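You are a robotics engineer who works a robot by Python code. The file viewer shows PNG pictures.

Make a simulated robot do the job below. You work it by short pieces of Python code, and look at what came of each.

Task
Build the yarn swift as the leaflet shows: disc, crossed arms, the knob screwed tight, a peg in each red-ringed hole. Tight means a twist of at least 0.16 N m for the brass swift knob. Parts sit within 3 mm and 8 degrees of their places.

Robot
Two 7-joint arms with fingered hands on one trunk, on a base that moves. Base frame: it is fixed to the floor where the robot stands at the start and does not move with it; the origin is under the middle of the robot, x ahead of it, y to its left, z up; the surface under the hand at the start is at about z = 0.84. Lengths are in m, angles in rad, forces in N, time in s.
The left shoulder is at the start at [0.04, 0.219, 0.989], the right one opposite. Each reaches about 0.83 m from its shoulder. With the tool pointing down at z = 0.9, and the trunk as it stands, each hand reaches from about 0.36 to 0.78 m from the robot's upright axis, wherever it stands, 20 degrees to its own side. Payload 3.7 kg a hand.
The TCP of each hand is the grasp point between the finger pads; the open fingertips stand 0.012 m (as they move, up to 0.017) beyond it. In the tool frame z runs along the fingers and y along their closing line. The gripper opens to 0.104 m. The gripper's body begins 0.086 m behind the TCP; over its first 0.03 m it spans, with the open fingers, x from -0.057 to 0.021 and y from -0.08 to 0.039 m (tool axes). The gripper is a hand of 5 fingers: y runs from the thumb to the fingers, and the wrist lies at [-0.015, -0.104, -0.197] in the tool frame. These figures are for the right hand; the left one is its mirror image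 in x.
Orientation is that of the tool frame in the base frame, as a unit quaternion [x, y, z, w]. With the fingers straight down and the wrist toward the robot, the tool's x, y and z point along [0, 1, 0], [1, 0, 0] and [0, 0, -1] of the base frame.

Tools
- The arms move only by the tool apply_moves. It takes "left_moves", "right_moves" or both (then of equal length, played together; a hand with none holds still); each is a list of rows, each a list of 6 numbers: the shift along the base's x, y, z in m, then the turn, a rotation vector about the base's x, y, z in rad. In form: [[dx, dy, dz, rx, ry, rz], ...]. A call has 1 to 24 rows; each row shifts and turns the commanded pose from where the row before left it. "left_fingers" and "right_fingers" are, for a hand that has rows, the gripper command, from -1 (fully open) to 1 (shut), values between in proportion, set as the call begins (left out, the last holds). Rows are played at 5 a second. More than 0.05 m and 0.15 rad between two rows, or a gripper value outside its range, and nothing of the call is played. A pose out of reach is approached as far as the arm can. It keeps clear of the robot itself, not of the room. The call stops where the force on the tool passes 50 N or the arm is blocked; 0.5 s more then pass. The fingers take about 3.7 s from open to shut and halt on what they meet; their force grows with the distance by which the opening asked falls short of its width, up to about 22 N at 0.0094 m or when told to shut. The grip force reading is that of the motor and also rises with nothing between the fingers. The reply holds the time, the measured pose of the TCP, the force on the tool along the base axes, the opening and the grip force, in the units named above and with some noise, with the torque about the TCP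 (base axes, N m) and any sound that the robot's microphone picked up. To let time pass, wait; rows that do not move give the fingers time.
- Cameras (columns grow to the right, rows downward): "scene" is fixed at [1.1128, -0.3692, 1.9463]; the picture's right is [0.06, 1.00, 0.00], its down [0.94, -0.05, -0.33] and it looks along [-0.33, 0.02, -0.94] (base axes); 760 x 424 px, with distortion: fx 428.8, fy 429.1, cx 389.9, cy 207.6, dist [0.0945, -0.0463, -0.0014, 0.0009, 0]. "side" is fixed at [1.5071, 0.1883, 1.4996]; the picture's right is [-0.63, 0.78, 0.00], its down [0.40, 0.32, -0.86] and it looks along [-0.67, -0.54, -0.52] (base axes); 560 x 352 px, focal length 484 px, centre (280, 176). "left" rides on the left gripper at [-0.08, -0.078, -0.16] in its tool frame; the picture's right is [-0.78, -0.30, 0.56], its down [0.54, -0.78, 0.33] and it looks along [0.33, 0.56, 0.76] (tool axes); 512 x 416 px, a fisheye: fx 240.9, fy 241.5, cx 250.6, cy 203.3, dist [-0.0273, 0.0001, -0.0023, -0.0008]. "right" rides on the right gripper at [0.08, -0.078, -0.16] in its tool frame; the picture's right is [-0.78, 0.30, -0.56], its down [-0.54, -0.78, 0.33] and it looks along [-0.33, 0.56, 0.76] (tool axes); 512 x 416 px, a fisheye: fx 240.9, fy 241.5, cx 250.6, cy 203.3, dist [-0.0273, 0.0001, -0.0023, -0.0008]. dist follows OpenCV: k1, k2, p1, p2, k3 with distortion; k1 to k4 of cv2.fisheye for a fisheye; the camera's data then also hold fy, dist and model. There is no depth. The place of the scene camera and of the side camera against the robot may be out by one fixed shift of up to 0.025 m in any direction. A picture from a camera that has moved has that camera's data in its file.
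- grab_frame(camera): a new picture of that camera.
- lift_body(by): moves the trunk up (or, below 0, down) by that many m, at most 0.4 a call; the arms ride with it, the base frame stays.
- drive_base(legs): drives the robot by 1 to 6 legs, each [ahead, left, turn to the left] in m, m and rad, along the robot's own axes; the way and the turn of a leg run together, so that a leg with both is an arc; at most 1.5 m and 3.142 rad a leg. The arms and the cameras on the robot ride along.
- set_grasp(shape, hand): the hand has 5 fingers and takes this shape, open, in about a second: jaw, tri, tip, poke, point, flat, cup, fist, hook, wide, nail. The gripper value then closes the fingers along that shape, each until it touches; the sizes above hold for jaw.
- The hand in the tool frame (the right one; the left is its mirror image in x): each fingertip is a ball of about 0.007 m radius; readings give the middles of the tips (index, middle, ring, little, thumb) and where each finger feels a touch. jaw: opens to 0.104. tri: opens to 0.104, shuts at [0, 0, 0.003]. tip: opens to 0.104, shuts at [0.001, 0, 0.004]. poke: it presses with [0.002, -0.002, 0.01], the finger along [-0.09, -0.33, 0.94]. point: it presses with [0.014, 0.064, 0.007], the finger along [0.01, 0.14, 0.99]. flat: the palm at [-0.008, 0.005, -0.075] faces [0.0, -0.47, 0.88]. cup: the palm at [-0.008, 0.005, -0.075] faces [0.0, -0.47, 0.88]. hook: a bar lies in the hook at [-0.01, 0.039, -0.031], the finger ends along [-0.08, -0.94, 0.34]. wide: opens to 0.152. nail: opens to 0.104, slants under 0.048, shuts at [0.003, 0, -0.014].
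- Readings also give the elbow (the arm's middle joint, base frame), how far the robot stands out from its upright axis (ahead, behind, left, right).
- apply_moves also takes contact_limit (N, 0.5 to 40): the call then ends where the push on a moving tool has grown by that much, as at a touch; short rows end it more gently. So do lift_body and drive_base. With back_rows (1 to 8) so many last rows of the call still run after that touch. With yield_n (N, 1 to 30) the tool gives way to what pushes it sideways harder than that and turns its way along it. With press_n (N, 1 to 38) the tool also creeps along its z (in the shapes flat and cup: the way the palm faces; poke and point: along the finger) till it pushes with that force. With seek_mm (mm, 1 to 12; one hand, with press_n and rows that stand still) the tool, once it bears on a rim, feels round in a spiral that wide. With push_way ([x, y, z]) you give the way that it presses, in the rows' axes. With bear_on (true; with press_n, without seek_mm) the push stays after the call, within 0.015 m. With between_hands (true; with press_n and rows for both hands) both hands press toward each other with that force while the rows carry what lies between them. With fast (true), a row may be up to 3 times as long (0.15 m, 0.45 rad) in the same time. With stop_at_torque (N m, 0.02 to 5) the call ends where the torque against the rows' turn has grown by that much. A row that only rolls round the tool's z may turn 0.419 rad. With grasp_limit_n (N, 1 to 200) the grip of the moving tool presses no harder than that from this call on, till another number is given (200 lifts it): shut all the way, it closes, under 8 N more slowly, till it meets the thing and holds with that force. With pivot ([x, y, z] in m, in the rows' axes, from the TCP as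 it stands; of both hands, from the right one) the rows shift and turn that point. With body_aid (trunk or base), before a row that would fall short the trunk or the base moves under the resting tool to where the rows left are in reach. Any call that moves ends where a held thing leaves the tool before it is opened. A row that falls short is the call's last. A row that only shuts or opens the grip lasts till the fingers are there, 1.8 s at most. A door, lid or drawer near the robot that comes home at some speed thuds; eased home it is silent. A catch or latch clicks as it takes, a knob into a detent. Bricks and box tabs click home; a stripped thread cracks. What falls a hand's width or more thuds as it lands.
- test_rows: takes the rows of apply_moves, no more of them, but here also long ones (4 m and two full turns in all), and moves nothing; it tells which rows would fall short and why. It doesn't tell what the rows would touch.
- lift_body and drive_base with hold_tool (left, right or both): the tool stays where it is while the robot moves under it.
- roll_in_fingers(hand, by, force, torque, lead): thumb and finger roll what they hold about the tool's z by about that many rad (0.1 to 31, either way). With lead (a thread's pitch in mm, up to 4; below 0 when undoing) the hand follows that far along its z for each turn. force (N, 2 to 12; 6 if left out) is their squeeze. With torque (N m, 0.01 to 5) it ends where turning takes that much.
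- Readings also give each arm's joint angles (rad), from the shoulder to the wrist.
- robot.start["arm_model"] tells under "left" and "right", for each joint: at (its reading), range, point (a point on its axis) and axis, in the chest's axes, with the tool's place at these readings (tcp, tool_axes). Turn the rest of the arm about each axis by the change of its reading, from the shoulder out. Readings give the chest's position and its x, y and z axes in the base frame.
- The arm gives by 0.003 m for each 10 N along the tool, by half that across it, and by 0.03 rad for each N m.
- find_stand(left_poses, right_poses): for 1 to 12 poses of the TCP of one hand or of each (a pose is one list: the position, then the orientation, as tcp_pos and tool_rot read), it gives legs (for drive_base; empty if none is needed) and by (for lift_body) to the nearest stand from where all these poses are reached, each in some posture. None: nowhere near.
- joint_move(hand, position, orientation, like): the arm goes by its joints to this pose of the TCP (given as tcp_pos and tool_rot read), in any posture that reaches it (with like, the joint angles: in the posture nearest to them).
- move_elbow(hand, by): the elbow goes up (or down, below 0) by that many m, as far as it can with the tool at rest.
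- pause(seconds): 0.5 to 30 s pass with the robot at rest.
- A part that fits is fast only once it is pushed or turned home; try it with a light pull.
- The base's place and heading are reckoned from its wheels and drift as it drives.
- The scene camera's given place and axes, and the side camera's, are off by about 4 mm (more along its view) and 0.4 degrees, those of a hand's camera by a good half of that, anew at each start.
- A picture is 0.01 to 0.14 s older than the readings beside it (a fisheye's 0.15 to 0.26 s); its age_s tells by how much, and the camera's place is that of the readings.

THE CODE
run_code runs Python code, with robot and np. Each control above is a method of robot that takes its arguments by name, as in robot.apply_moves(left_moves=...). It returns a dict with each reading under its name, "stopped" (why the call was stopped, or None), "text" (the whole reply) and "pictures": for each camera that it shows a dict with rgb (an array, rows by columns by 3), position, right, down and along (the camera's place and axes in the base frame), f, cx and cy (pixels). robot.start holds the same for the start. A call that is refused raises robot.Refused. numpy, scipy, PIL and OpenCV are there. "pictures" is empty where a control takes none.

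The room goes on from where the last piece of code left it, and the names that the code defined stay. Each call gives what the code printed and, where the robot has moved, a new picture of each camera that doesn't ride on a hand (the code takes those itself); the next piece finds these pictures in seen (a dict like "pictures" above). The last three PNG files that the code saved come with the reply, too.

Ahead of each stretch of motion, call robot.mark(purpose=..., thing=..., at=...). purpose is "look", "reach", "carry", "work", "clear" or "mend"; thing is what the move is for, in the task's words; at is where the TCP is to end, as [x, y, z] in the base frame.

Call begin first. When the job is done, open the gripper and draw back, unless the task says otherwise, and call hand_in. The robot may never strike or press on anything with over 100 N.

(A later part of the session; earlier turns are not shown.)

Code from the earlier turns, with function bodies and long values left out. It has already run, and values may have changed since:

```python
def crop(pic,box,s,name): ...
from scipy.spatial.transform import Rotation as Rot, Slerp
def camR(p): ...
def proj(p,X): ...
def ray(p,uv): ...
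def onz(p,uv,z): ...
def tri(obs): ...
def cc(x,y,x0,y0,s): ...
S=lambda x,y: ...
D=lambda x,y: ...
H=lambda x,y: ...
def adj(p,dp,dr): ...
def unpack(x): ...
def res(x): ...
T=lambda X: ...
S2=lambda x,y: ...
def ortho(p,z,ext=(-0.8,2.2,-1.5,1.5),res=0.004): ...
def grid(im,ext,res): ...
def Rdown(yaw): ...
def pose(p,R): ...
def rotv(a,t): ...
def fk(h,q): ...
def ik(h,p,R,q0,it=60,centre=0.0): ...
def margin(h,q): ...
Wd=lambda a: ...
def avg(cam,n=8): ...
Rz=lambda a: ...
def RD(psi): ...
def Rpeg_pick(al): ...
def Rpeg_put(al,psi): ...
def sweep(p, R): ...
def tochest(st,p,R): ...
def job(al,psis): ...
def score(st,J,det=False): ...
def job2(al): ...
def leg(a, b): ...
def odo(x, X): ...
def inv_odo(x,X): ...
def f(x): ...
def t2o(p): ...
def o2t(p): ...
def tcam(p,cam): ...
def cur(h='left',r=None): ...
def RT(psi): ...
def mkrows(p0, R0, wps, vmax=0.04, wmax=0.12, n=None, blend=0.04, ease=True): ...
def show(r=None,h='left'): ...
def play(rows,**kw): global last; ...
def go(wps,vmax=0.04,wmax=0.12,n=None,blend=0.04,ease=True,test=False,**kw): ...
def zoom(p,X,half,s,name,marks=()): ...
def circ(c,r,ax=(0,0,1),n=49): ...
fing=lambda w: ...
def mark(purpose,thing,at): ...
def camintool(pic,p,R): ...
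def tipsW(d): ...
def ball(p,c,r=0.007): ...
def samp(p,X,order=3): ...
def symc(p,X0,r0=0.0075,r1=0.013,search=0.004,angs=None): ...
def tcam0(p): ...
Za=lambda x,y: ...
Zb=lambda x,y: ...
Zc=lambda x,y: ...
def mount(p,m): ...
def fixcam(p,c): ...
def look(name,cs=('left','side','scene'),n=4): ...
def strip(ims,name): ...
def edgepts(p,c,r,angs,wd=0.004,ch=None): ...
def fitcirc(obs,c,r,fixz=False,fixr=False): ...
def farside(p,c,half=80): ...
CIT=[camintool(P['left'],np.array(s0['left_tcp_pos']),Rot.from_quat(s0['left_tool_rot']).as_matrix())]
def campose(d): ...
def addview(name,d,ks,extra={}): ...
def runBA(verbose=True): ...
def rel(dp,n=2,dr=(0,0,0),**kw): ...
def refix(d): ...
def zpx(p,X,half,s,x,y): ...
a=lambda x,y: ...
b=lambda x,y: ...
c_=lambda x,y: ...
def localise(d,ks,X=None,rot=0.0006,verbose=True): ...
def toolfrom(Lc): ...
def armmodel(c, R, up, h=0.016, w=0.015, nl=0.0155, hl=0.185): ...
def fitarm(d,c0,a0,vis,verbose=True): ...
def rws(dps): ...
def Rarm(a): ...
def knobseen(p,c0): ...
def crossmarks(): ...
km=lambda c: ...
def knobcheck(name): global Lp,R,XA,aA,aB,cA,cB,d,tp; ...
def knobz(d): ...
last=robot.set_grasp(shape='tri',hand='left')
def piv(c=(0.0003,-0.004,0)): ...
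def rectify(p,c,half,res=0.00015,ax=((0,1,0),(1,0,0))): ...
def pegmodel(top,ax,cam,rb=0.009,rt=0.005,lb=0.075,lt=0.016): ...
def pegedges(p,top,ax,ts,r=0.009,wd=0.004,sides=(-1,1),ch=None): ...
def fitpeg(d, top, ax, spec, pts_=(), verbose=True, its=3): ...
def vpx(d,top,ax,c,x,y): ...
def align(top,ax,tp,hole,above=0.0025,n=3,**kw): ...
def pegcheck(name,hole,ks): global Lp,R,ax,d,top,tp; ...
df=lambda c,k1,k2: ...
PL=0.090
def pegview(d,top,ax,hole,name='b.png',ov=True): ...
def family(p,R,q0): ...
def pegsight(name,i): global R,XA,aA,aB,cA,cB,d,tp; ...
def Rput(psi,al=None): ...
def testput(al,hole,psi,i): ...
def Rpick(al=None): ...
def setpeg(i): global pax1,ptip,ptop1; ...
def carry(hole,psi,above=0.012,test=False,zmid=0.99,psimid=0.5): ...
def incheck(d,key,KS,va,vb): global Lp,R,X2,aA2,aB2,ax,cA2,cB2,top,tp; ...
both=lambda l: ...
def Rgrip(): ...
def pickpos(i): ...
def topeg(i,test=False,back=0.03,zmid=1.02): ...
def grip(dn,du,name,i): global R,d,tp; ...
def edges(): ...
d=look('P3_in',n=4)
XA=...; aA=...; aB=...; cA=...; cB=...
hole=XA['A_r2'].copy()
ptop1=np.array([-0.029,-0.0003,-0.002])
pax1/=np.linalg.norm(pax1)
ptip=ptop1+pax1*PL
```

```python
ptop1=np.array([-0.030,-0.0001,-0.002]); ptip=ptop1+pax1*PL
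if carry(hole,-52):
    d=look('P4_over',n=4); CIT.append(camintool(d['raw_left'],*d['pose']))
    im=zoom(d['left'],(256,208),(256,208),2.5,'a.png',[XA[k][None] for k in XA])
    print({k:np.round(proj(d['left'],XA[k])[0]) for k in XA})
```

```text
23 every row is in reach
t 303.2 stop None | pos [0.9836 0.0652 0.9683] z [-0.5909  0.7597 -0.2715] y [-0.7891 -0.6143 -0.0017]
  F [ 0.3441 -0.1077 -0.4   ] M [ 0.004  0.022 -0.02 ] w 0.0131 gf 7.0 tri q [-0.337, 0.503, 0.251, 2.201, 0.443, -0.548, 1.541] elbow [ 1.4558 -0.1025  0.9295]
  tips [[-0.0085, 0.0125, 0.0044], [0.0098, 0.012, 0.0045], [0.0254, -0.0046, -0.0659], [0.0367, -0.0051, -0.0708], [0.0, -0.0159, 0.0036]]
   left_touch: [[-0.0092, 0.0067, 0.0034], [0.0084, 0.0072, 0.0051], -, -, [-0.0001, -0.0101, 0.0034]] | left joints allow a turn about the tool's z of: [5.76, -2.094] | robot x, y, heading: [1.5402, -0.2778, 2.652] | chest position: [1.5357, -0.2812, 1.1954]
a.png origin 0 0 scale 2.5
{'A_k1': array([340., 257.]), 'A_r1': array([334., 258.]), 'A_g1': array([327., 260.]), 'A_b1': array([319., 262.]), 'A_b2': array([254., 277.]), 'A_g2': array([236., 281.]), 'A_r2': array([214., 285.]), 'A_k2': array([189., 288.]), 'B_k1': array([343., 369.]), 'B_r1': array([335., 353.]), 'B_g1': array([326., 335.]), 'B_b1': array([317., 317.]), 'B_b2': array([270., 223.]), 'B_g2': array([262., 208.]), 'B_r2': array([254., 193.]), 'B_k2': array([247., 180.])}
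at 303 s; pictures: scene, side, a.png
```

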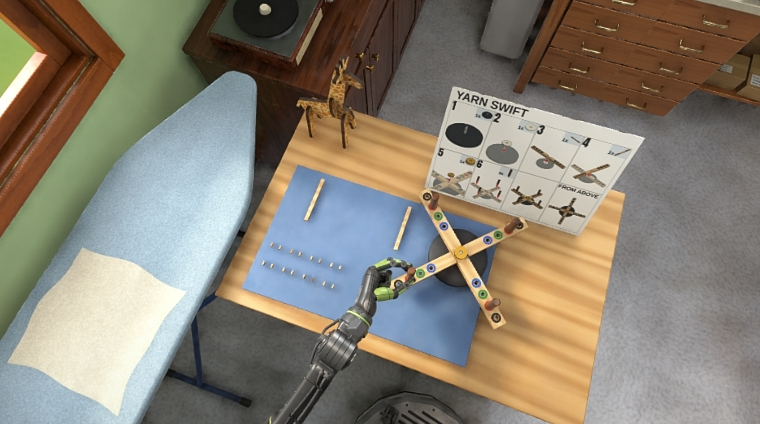

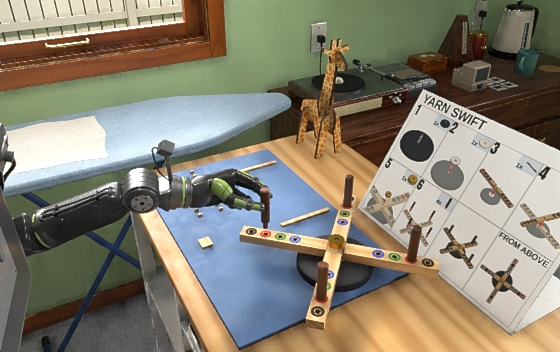

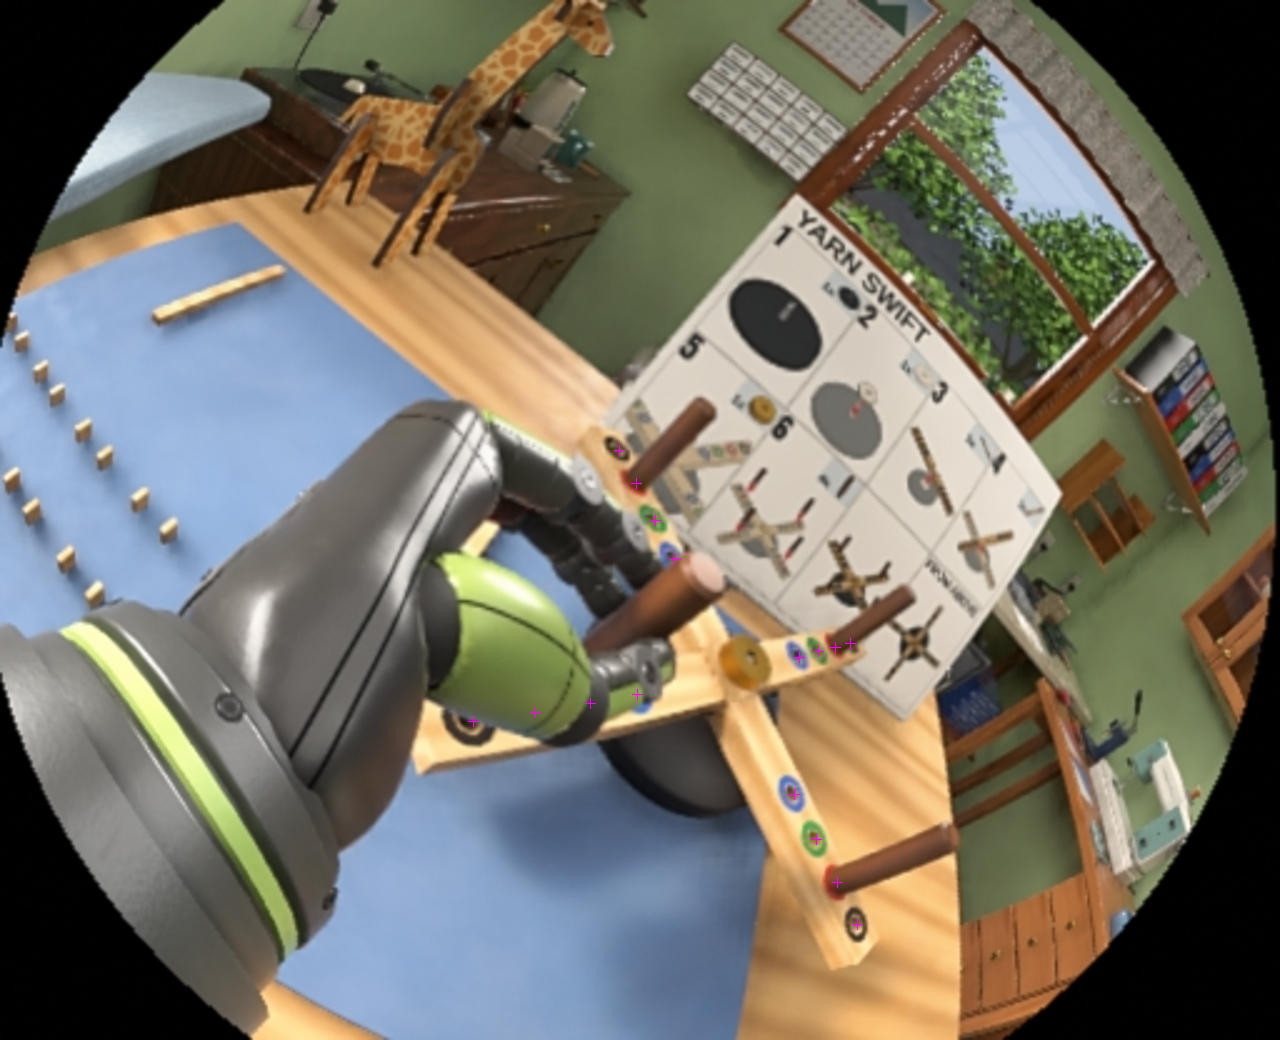

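```python
_symc=symc
def symc(p,X0,r0=0.0075,r1=0.013,search=0.002,angs=None): return _symc(p,X0,r0,r1,search,angs)
KS=['B_b1','B_g1','B_k1','B_k2','A_b1']
Lp=localise(d,KS,XA); tp,R=toolfrom(Lp); top=tp+R@ptop1; ax=R@pax1; print(tp,'pred tip',top+ax*PL-hole,'tilt',np.degrees(ax[:2]))
pegview(d,top,ax,hole);pegview(d,top,ax,hole,'c.png',False); edges()
```

```text
loc [-0.37  1.78 -0.04 -0.19  0.13 -0.18] res 0.21
[0.983  0.066  0.9692] pred tip [-0.0009  0.0004  0.0141] tilt [-0.2031 -0.2594]
L -1 [ 2.4  0.1 -0.2 -0.3 -0.3 -0.5 -1.1 -0.5 -0.3 -0.7 -1.  -2.3 -1.8 -0.2  2.8  0.6 -2.8 -0.1]
L +1 [-0.4 -0.3 -0.5 -0.3 -0.4 -0.6  2.9 -1.5 -3.2  1.9  2.5 -0.2 -1.1 -1.7  3.2  3.3 -3.2 -0.5]
side -1 [-0.9 -1.2 -3.  -1.1 -0.6 -0.6  0.1  1.3  3.3 -1.6  3.3 -2.5 -0.1 -0.2 -0.2 -0.3 -0.4 -0.4]
side +1 [-2.8  2.2 -2.2  3.1  1.5 -1.5 -1.  -0.9 -1.4 -1.  -1.1 -1.1 -1.2 -1.2 -1.3 -1.3 -1.4 -1.5]
scene -1 [ 0.5  0.6  0.6  0.6  0.4  0.1 -0.1 -0.3 -3.  -2.8  0.2  0.4  0.5  0.6  0.6  0.6  0.5  0.4]
scene +1 [-0.1 -0.5 -0.7 -0.7 -0.6 -0.5 -0.4 -0.4 -0.5 -0.6 -0.8 -0.9 -0.9 -0.8 -0.7 -0.5  1.9  2.5]
at 303 s; pictures: b.png, c.png
```

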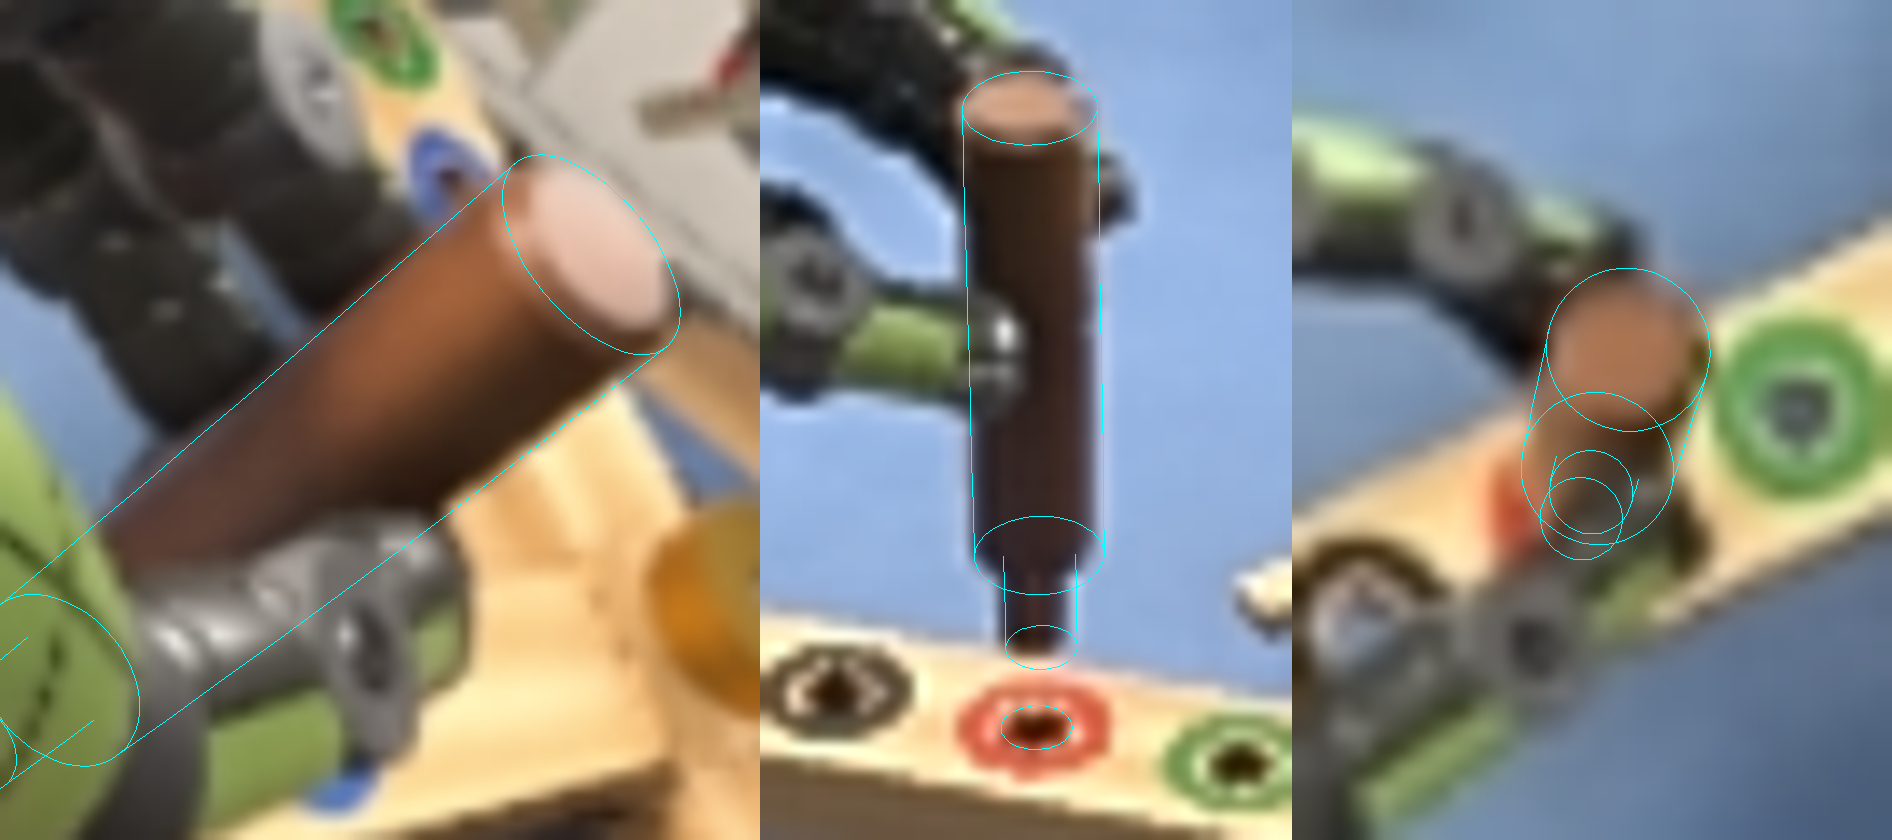

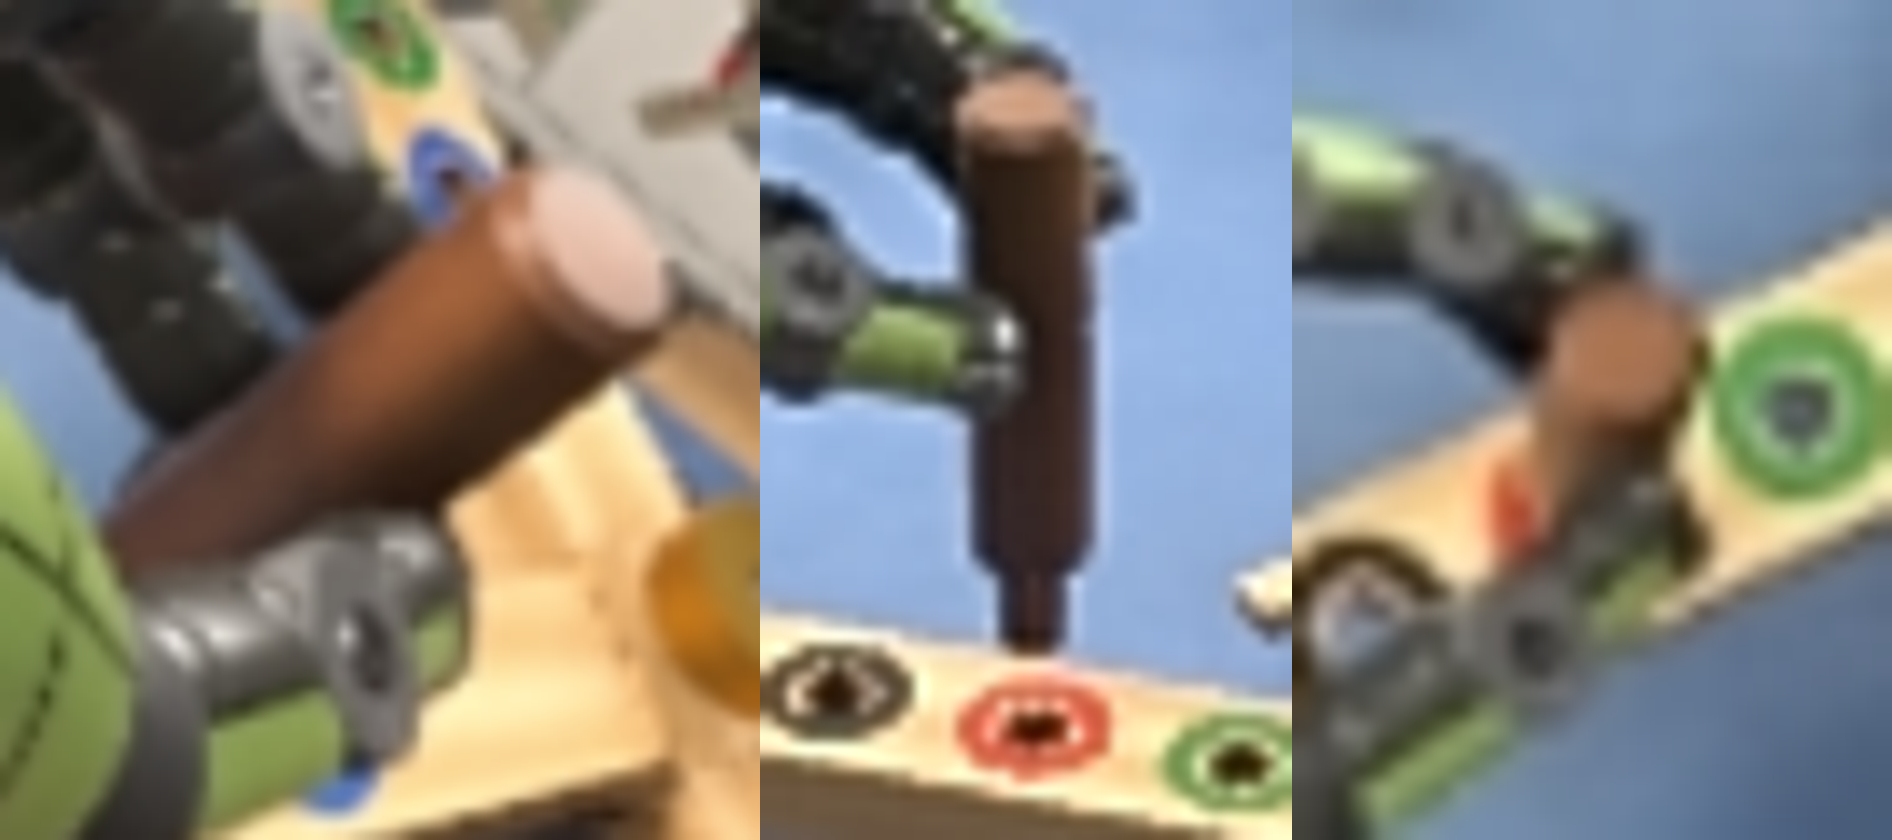

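```python
pp=[('L',0.0,vpx(d,top,ax,'L',596,249),0.25),('side',0.0,vpx(d,top,ax,'side',1021,108),0.25),('scene',0.0,vpx(d,top,ax,'scene',1619,352),0.25),('side',0.083,vpx(d,top,ax,'side',1032,608),0.4)]
spec=[('L',-1,0.01,0.02,0.0087),('L',1,0.004,0.022,0.0087),('side',1,0.026,0.07,0.0083),('side',-1,0.054,0.07,0.0083),('side',-1,0.018,0.024,0.0083),('side',1,0.082,0.086,0.0043),('side',-1,0.082,0.086,0.0043),('scene',-1,0.046,0.066,0.0088),('scene',1,0.01,0.06,0.0088)]
top2,ax2=fitpeg(d,top,ax,spec,pp); print(top2+ax2*PL-hole)
pegview(d,top2,ax2,hole)
rows=rws([[0,0,-0.004]]*8); print(robot.test_rows(left_moves=rows)['text'][:100])
```

```text
top [0.9797 0.0704 0.9991] tilt deg [0.12 0.18] tip [0.9799 0.0707 0.9091] +- [0.24 0.31]
[('L', -1, -0.24, 0.1), ('L', 1, 0.08, 0.1), ('side', 1, 0.25, 0.13), ('side', -1, -0.21, 0.08), ('side', -1, -0.69, 0.13), ('side', 1, 0.04, 0.06), ('side', -1, -0.77, 0.01), ('scene', -1, 0.54, 0.08), ('scene', 1, -0.17, 0.23)]
[0.0001 0.0005 0.0146]
every row is in reach
left fingertips at the last pose, as now bent (base frame): [[0.967, -0.333, 0
at 303 s; pictures: scene, side, b.png
```

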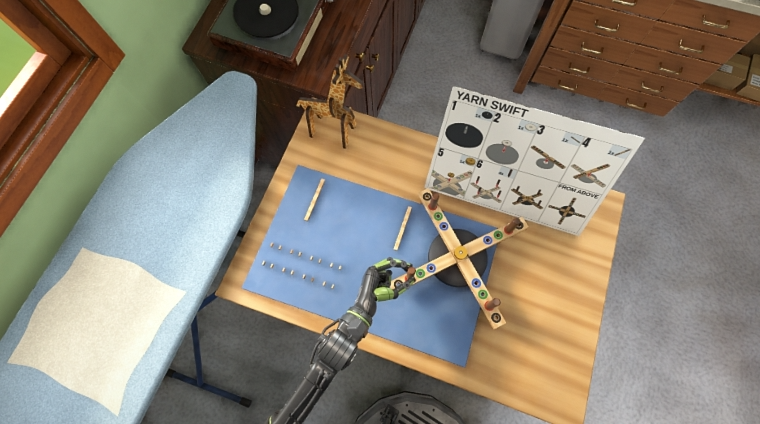

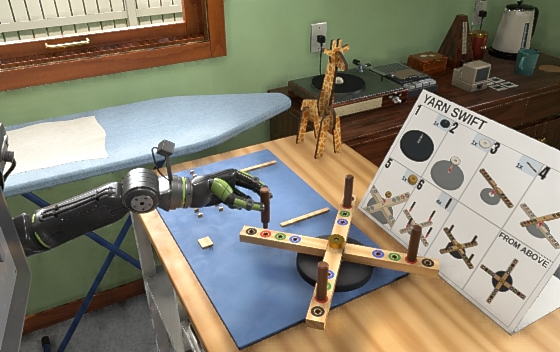

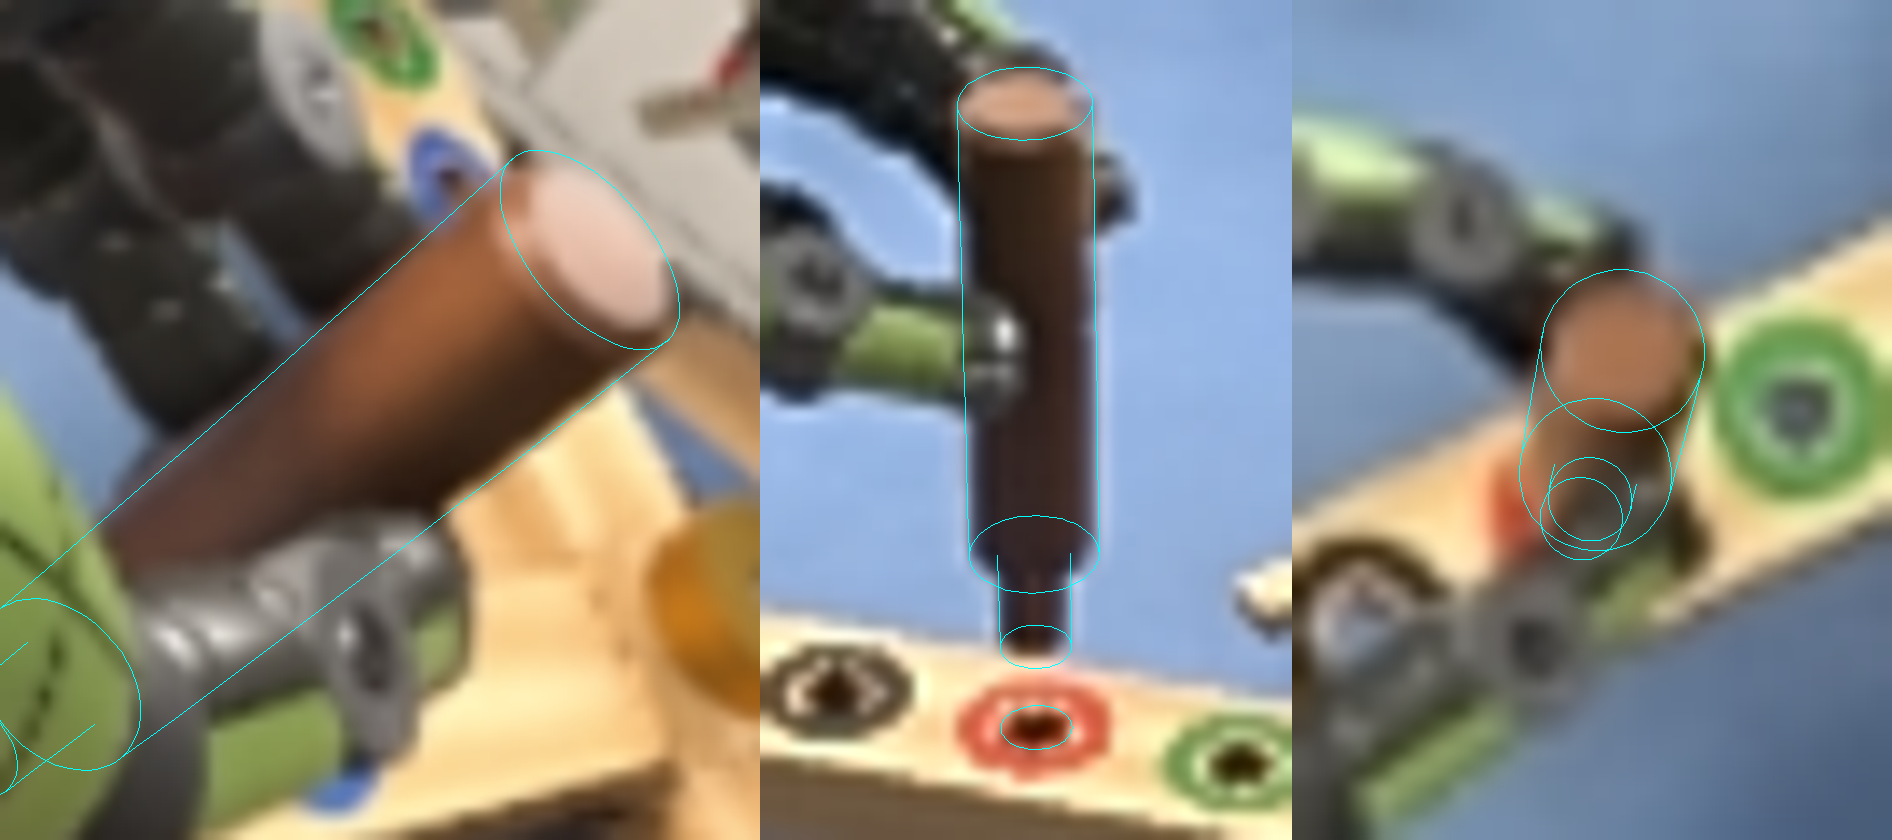

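```python
ptop1,pax1=R.T@(top2-tp),R.T@ax2; ptip=ptop1+pax1*PL; print(ptop1,pax1)
play(rws([[-0.0002,-0.0003,-0.004],[0,0,-0.005],[0,0,-0.003]]))
pegcheck('P4_near',hole,KS)
top2,ax2=fitpeg(d,top,ax,spec[:5],[]); print(top2+ax2*PL-hole)
```

```text
[-0.0303 -0.0001 -0.0028] [ 0.9624 -0.0041  0.2716]
t 304.1 stop None | pos [0.9846 0.0665 0.9566] z [-0.5909  0.7597 -0.2715] y [-0.7891 -0.6143 -0.0017]
  F [ 0.4284 -0.3956 -0.2   ] M [0.0068 0.0124 0.    ] w 0.0131 gf 7.5 tri q [-0.347, 0.492, 0.237, 2.173, 0.44, -0.508, 1.525] elbow [ 1.4607 -0.1008  0.9311]
  tips [[-0.0085, 0.0125, 0.0044], [0.0098, 0.012, 0.0045], [0.0254, -0.0046, -0.0659], [0.0367, -0.0051, -0.0708], [0.0, -0.0159, 0.0036]]
   left_touch: [[-0.0086, 0.0059, 0.0029], [0.0084, 0.0067, 0.0047], -, -, [-0.0004, -0.0094, 0.0027]] | left joints allow a turn about the tool's z of: [5.76, -2.094] | robot x, y, heading: [1.5402, -0.2778, 2.652] | chest position: [1.5358, -0.2812, 1.1954]
loc [-0.38  0.28  3.09 -0.26  0.36 -0.18] res 0.23
[0.9825 0.0662 0.9587] pred tip [-0.0003  0.0008  0.0041] tilt [0.1813 0.2448]
top [0.9796 0.0705 0.9887] tilt deg [ 0.14 -0.27] tip [0.9798 0.0701 0.8987] +- [0.56 0.99]
[('L', -1, -0.61, 0.91), ('L', 1, 0.36, 0.79), ('side', 1, 0.21, 0.09), ('side', -1, -0.32, 0.07), ('side', -1, -0.69, 0.55)]
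[-0.     -0.0001  0.0041]
at 304 s; pictures: scene, side, b.png, c.png
```

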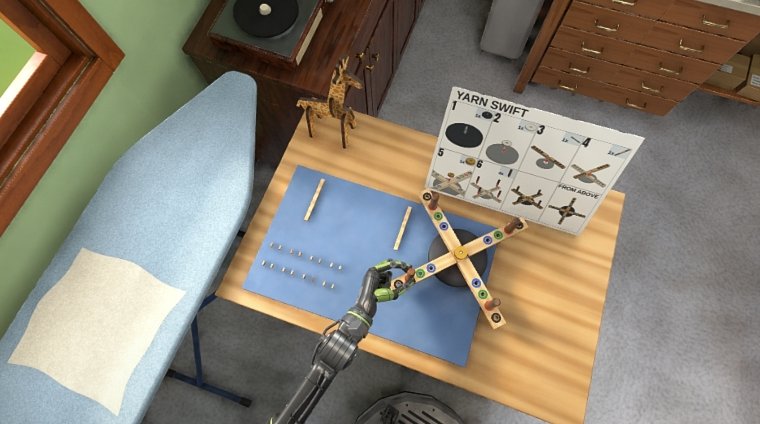

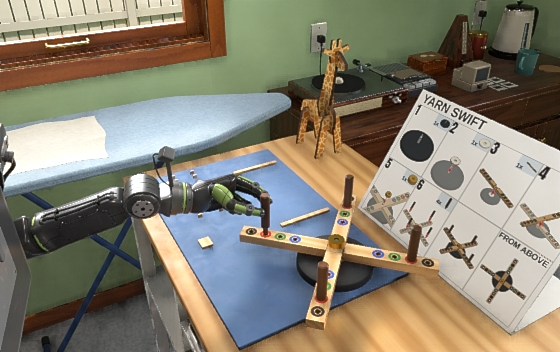

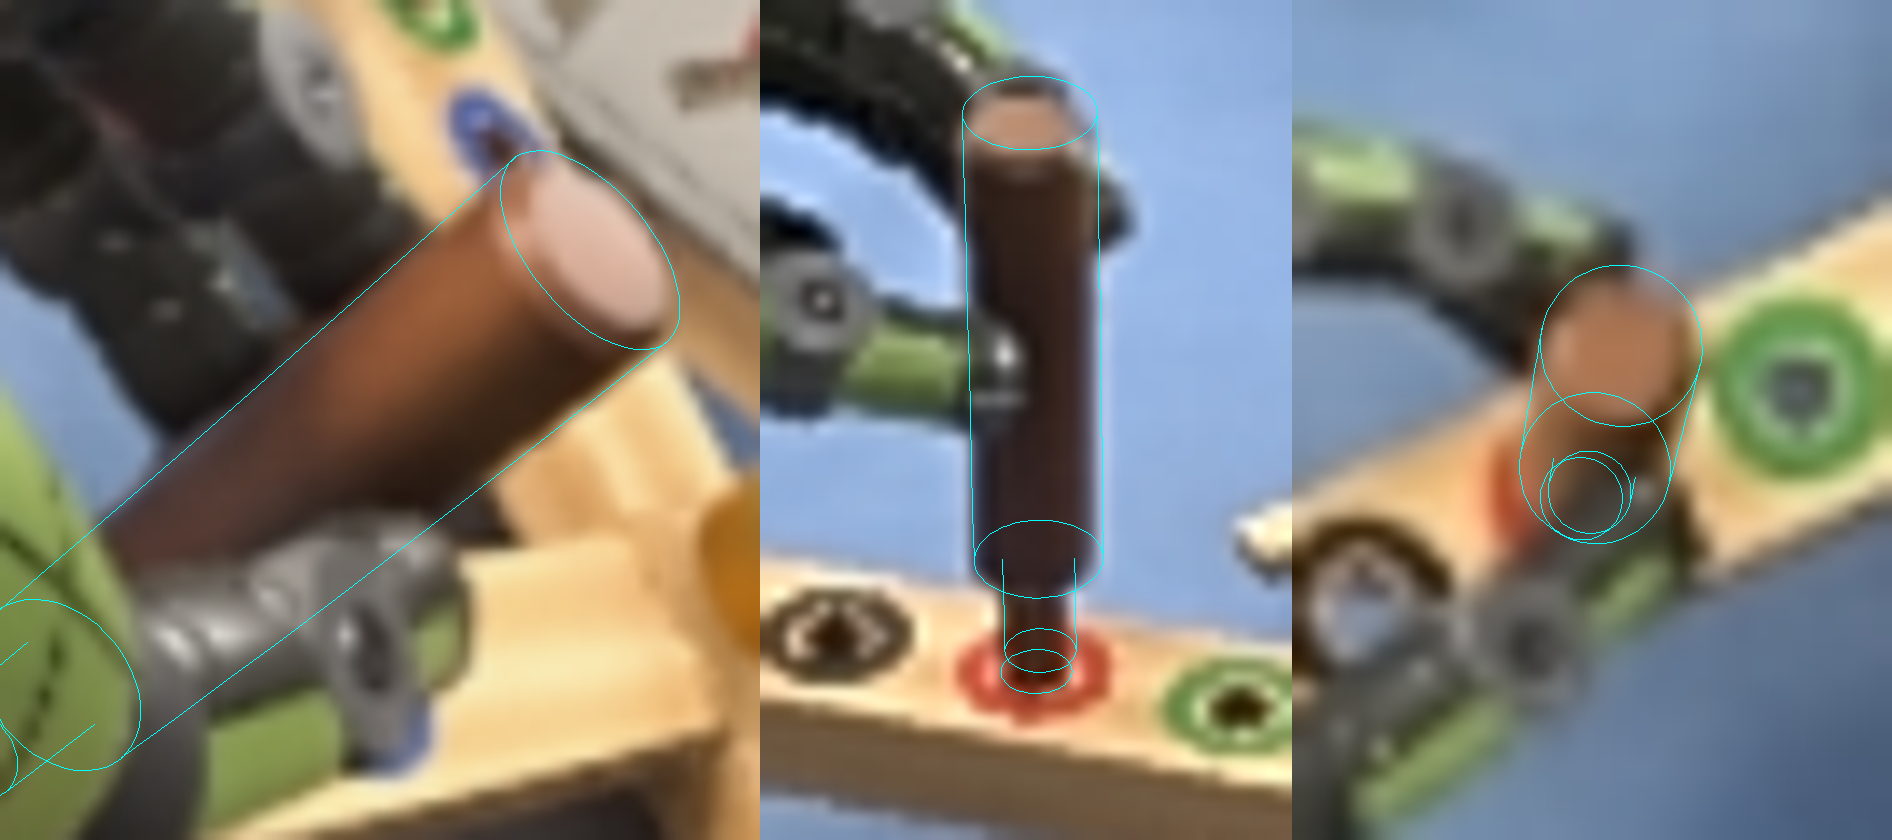

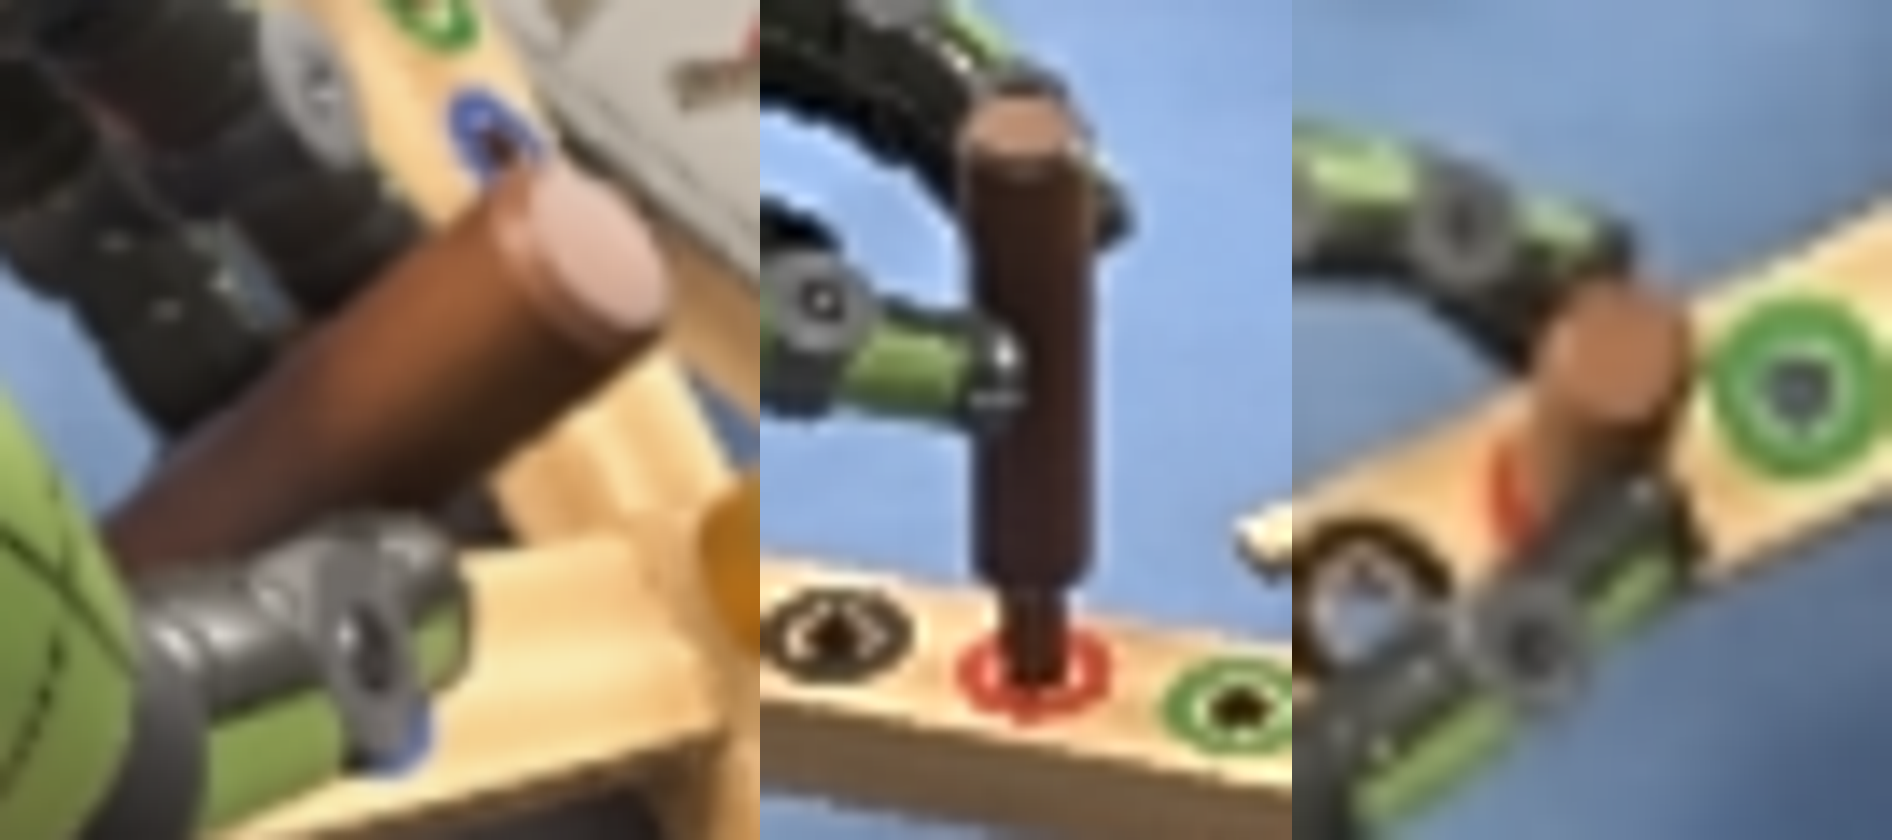

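```python
play(rws([[0,0,-0.002]]+[[0,0,-0.003]]*5+[[0,0,-0.0025],[0,0,-0.0015]]),contact_limit=4)
d=look('P4_in',n=4)
incheck(d,'A_r2',['B_b1','B_g1','B_k1','B_k2','B_g2'],{'side':['g1','b1','g2','b2'],'scene':['g1','b1','g2','b2']},{'side':['k1','g2','b2'],'scene':['k1','g1','b1','g2','b2']})
```

```text
t 306.2 stop None | pos [0.9836 0.0645 0.9361] z [-0.5914  0.7606 -0.2677] y [-0.789  -0.6144 -0.0024]
  F [0.0398 0.22   1.7   ] M [-0.0192 -0.0056  0.    ] w 0.0131 gf 6.7 tri q [-0.358, 0.48, 0.215, 2.119, 0.438, -0.44, 1.501] elbow [ 1.4648 -0.0959  0.9285]
  tips [[-0.0085, 0.0125, 0.0044], [0.0098, 0.012, 0.0045], [0.0254, -0.0046, -0.0659], [0.0367, -0.0051, -0.0708], [0.0, -0.0159, 0.0036]]
   left_touch: [[-0.0095, 0.0072, 0.0037], [0.0083, 0.0075, 0.0047], -, -, [-0.0001, -0.0098, 0.0035]] | left joints allow a turn about the tool's z of: [5.76, -2.269] | robot x, y, heading: [1.5402, -0.2778, 2.652] | chest position: [1.5359, -0.2812, 1.1954]
arm centre [0.8815 0.1692 0.8947] yaw 134.60 pitch 1.02 res 0.29 0.1
arm centre [0.8813 0.169  0.8947] yaw 44.96 pitch -0.04 res 0.1 0.05
loc [-0.11  2.34  0.32 -0.69  1.15 -0.72] res 0.41
[0.9827 0.0658 0.9362] pred top [-0.0002  0.0005  0.074 ] tilt [0.1072 0.2491] [0.9796 0.0697 0.8922]
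at 306 s; pictures: scene, side, b.png, c.png
```

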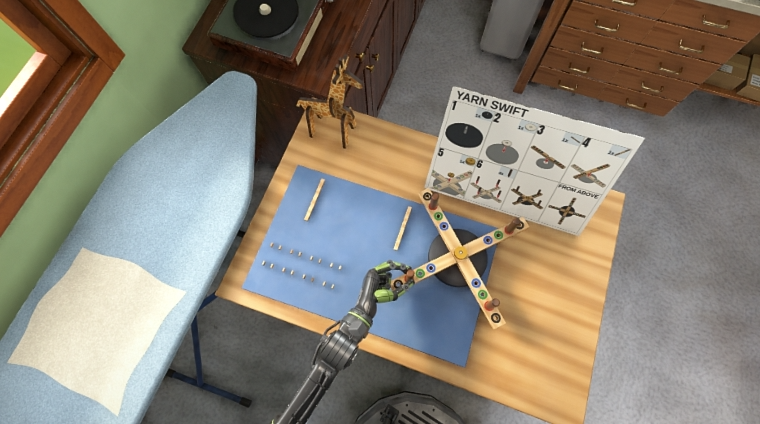

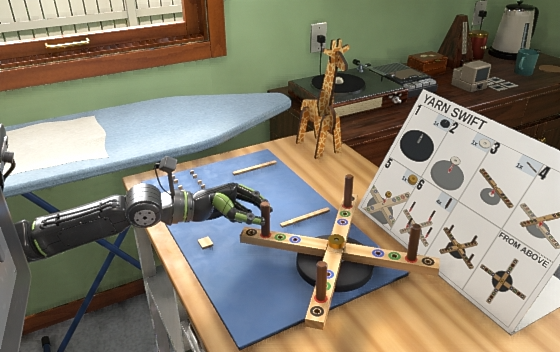

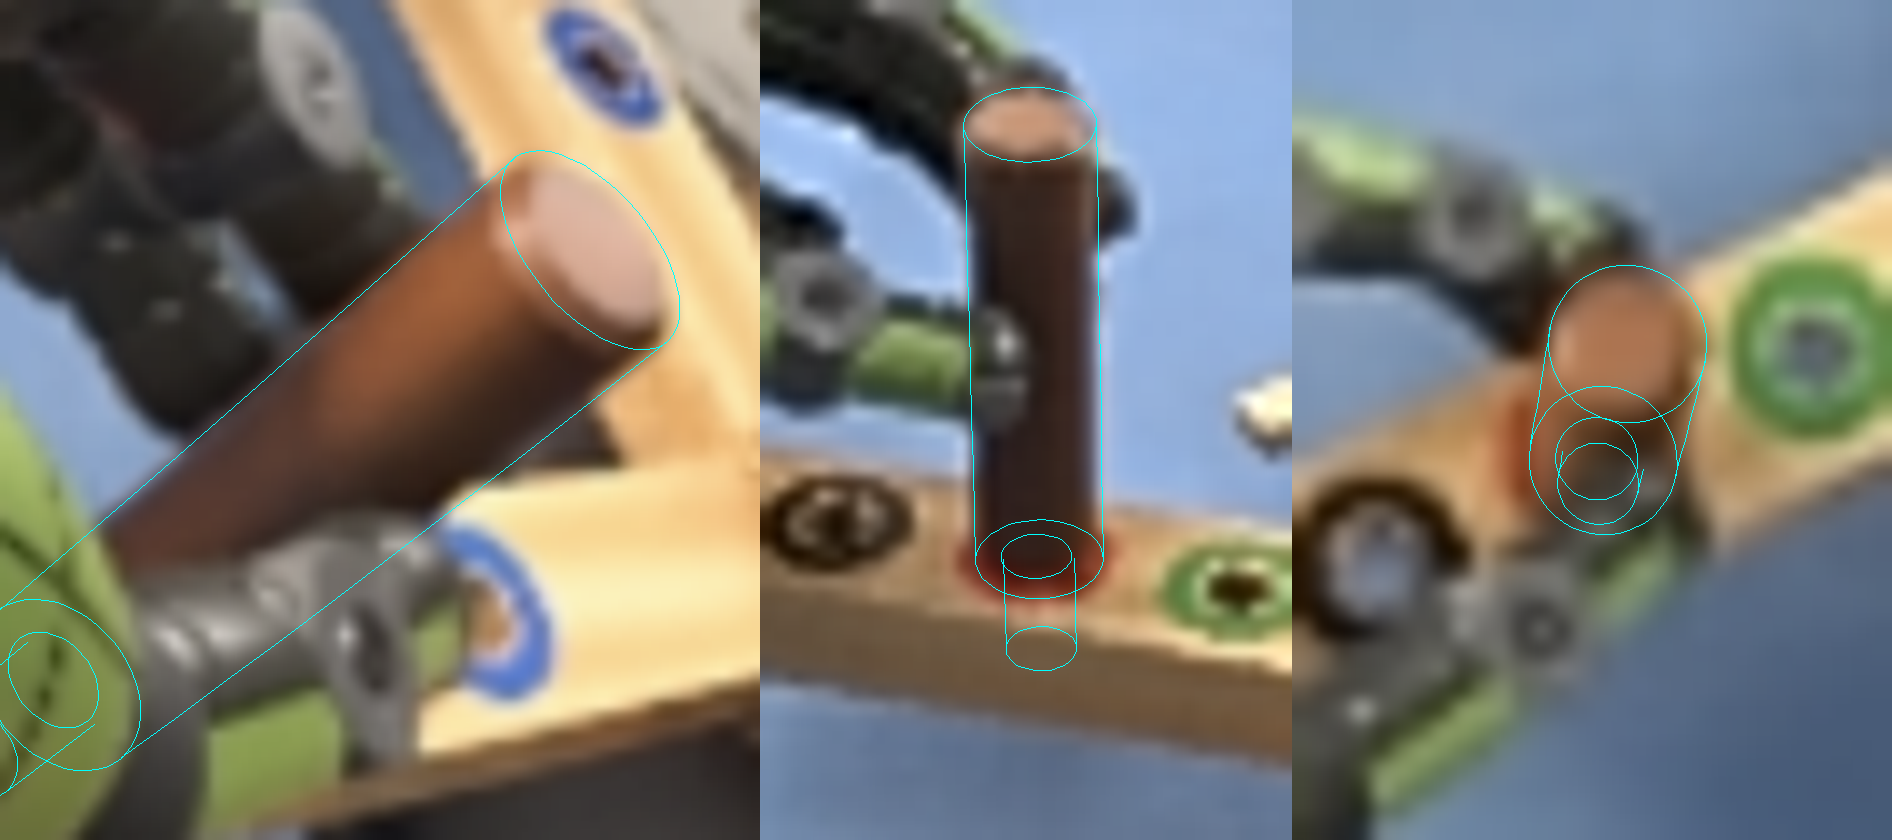

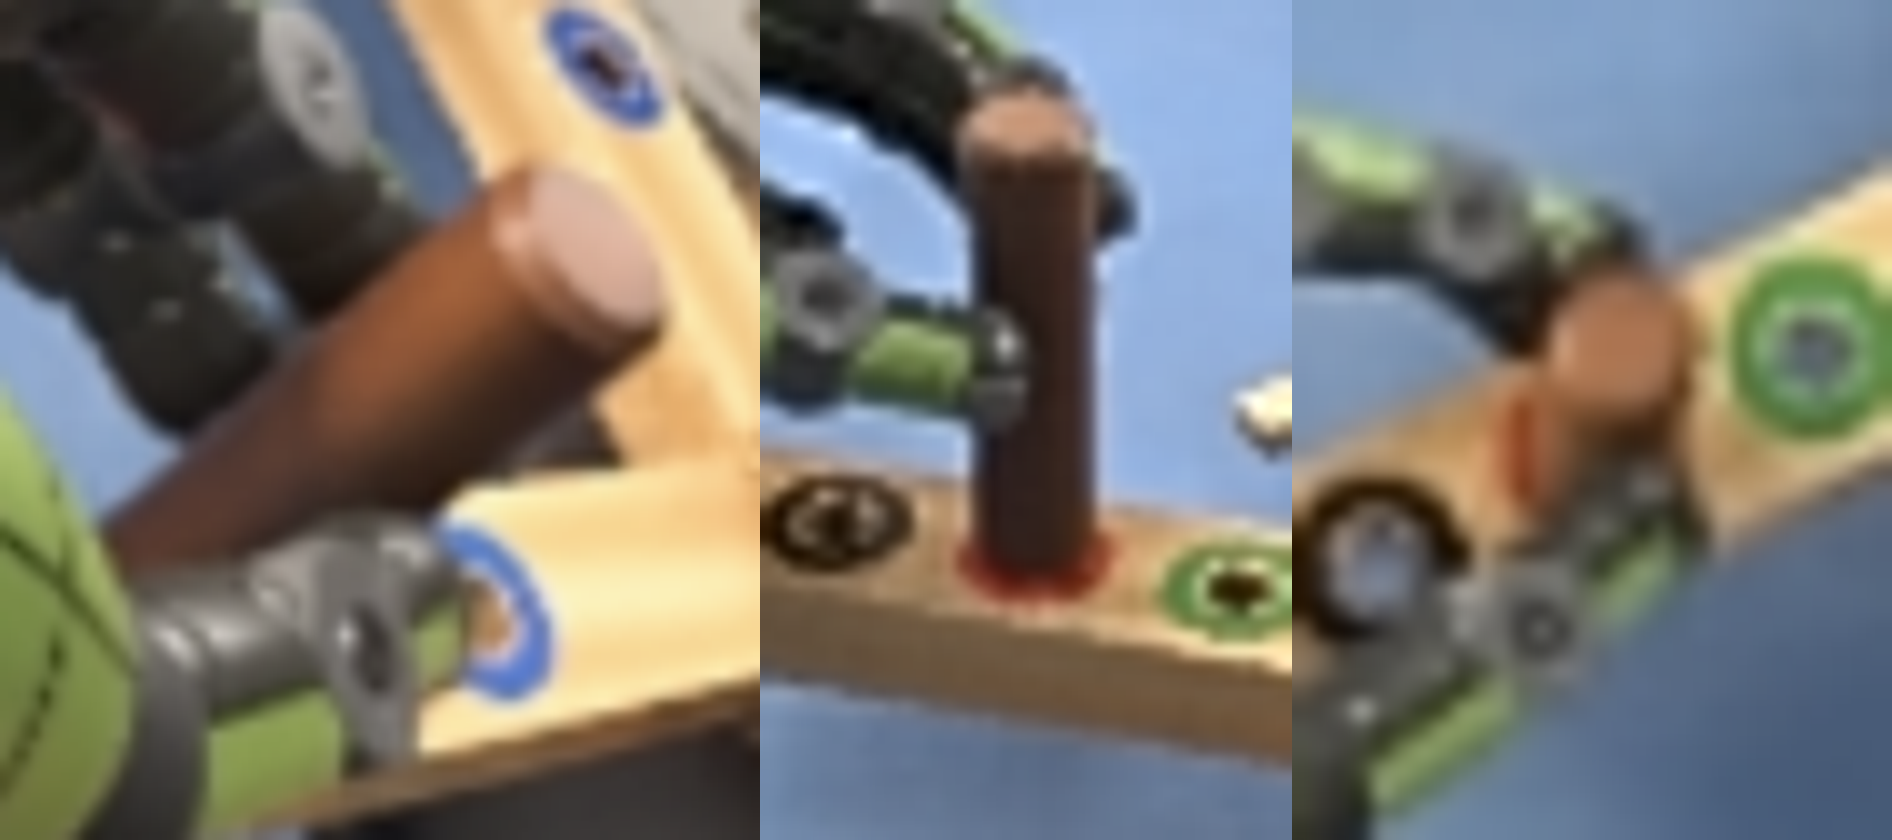

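```python
p,R0=cur(); zh=R0[:,2]*[1,1,0]; zh/=np.linalg.norm(zh)
pend=np.array([1.02,-0.07,1.06]); Rend=Slerp([0,1],Rot.from_matrix([R0,Rgrip()]))(0.25).as_matrix()
rows=mkrows(p+[0,0,0.0025],R0,[(p-zh*0.025+[0,0,0.06],R0),(pend,Rend)],0.03,0.1,None,0.02)
t=robot.test_rows(left_moves=rows)['text']; print(len(rows),t.split('\n')[0])
if t.startswith('every row'):
    mark('clear','peg',pend)
    play(rws([[0,0,0.0018],[0,0,0.0007]]+[[0,0,0]]*3),left_fingers=fing(0.036))
    if last['left_grip_width']>0.03 and not last.get('left_touch'):
        dr_=look('P4_rel',cs=('left',),n=4)
        play(rows,left_fingers=-1.0)
        d=look('END',n=8)
        zoom(d['left'],(256,208),(256,208),2.5,'a.png')
        zoom(d['side'],cA+[0,0,0.005],(115,90),7,'b.png')
```

```text
9 every row is in reach
t 307.7 stop None | pos [0.984  0.0659 0.9382] z [-0.5905  0.7598 -0.272 ] y [-0.7898 -0.6133  0.0013]
  F [-0.4237 -0.3324 -0.1   ] M [ 0.0316 -0.0012 -0.02  ] w 0.0356 gf 0.0 tri q [-0.36, 0.478, 0.216, 2.126, 0.436, -0.447, 1.503] elbow [ 1.4648 -0.0959  0.9285]
  tips [[-0.0084, 0.025, 0.0048], [0.0078, 0.0257, 0.0041], [0.0251, -0.0074, -0.0572], [0.036, -0.0091, -0.0624], [0.0007, -0.0272, 0.003]]
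   left_mean force: [-0.08, 0.04, 0.15] | left joints allow a turn about the tool's z of: [5.76, -2.269] | robot x, y, heading: [1.5402, -0.2778, 2.652] | chest position: [1.5358, -0.2812, 1.1954]
t 310.0 stop None | pos [ 1.0196 -0.0684  1.0602] z [-0.5675  0.5667 -0.5974] y [-0.6323 -0.7646 -0.1247]
  F [0.1592 0.8801 0.    ] M [ 0.0056 -0.0192  0.01  ] w 0.0981 gf 0.1 tri q [-0.522, 0.922, 0.862, 2.349, 0.864, -1.211, 1.702] elbow [ 1.4411 -0.2049  1.0359]
  tips [[-0.0078, 0.0546, 0.0044], [0.0079, 0.0595, 0.0042], [0.0246, -0.0073, -0.0549], [0.0363, -0.0078, -0.0624], [0.0004, -0.0587, 0.0023]]
   left joints allow a turn about the tool's z of: [0.873, -1.571] | robot x, y, heading: [1.5402, -0.2778, 2.652] | chest position: [1.5351, -0.2822, 1.1959]
a.png origin 0 0 scale 2.5
b.png origin 221 154 scale 7
at 310 s; pictures: scene, side, a.png, b.png
```

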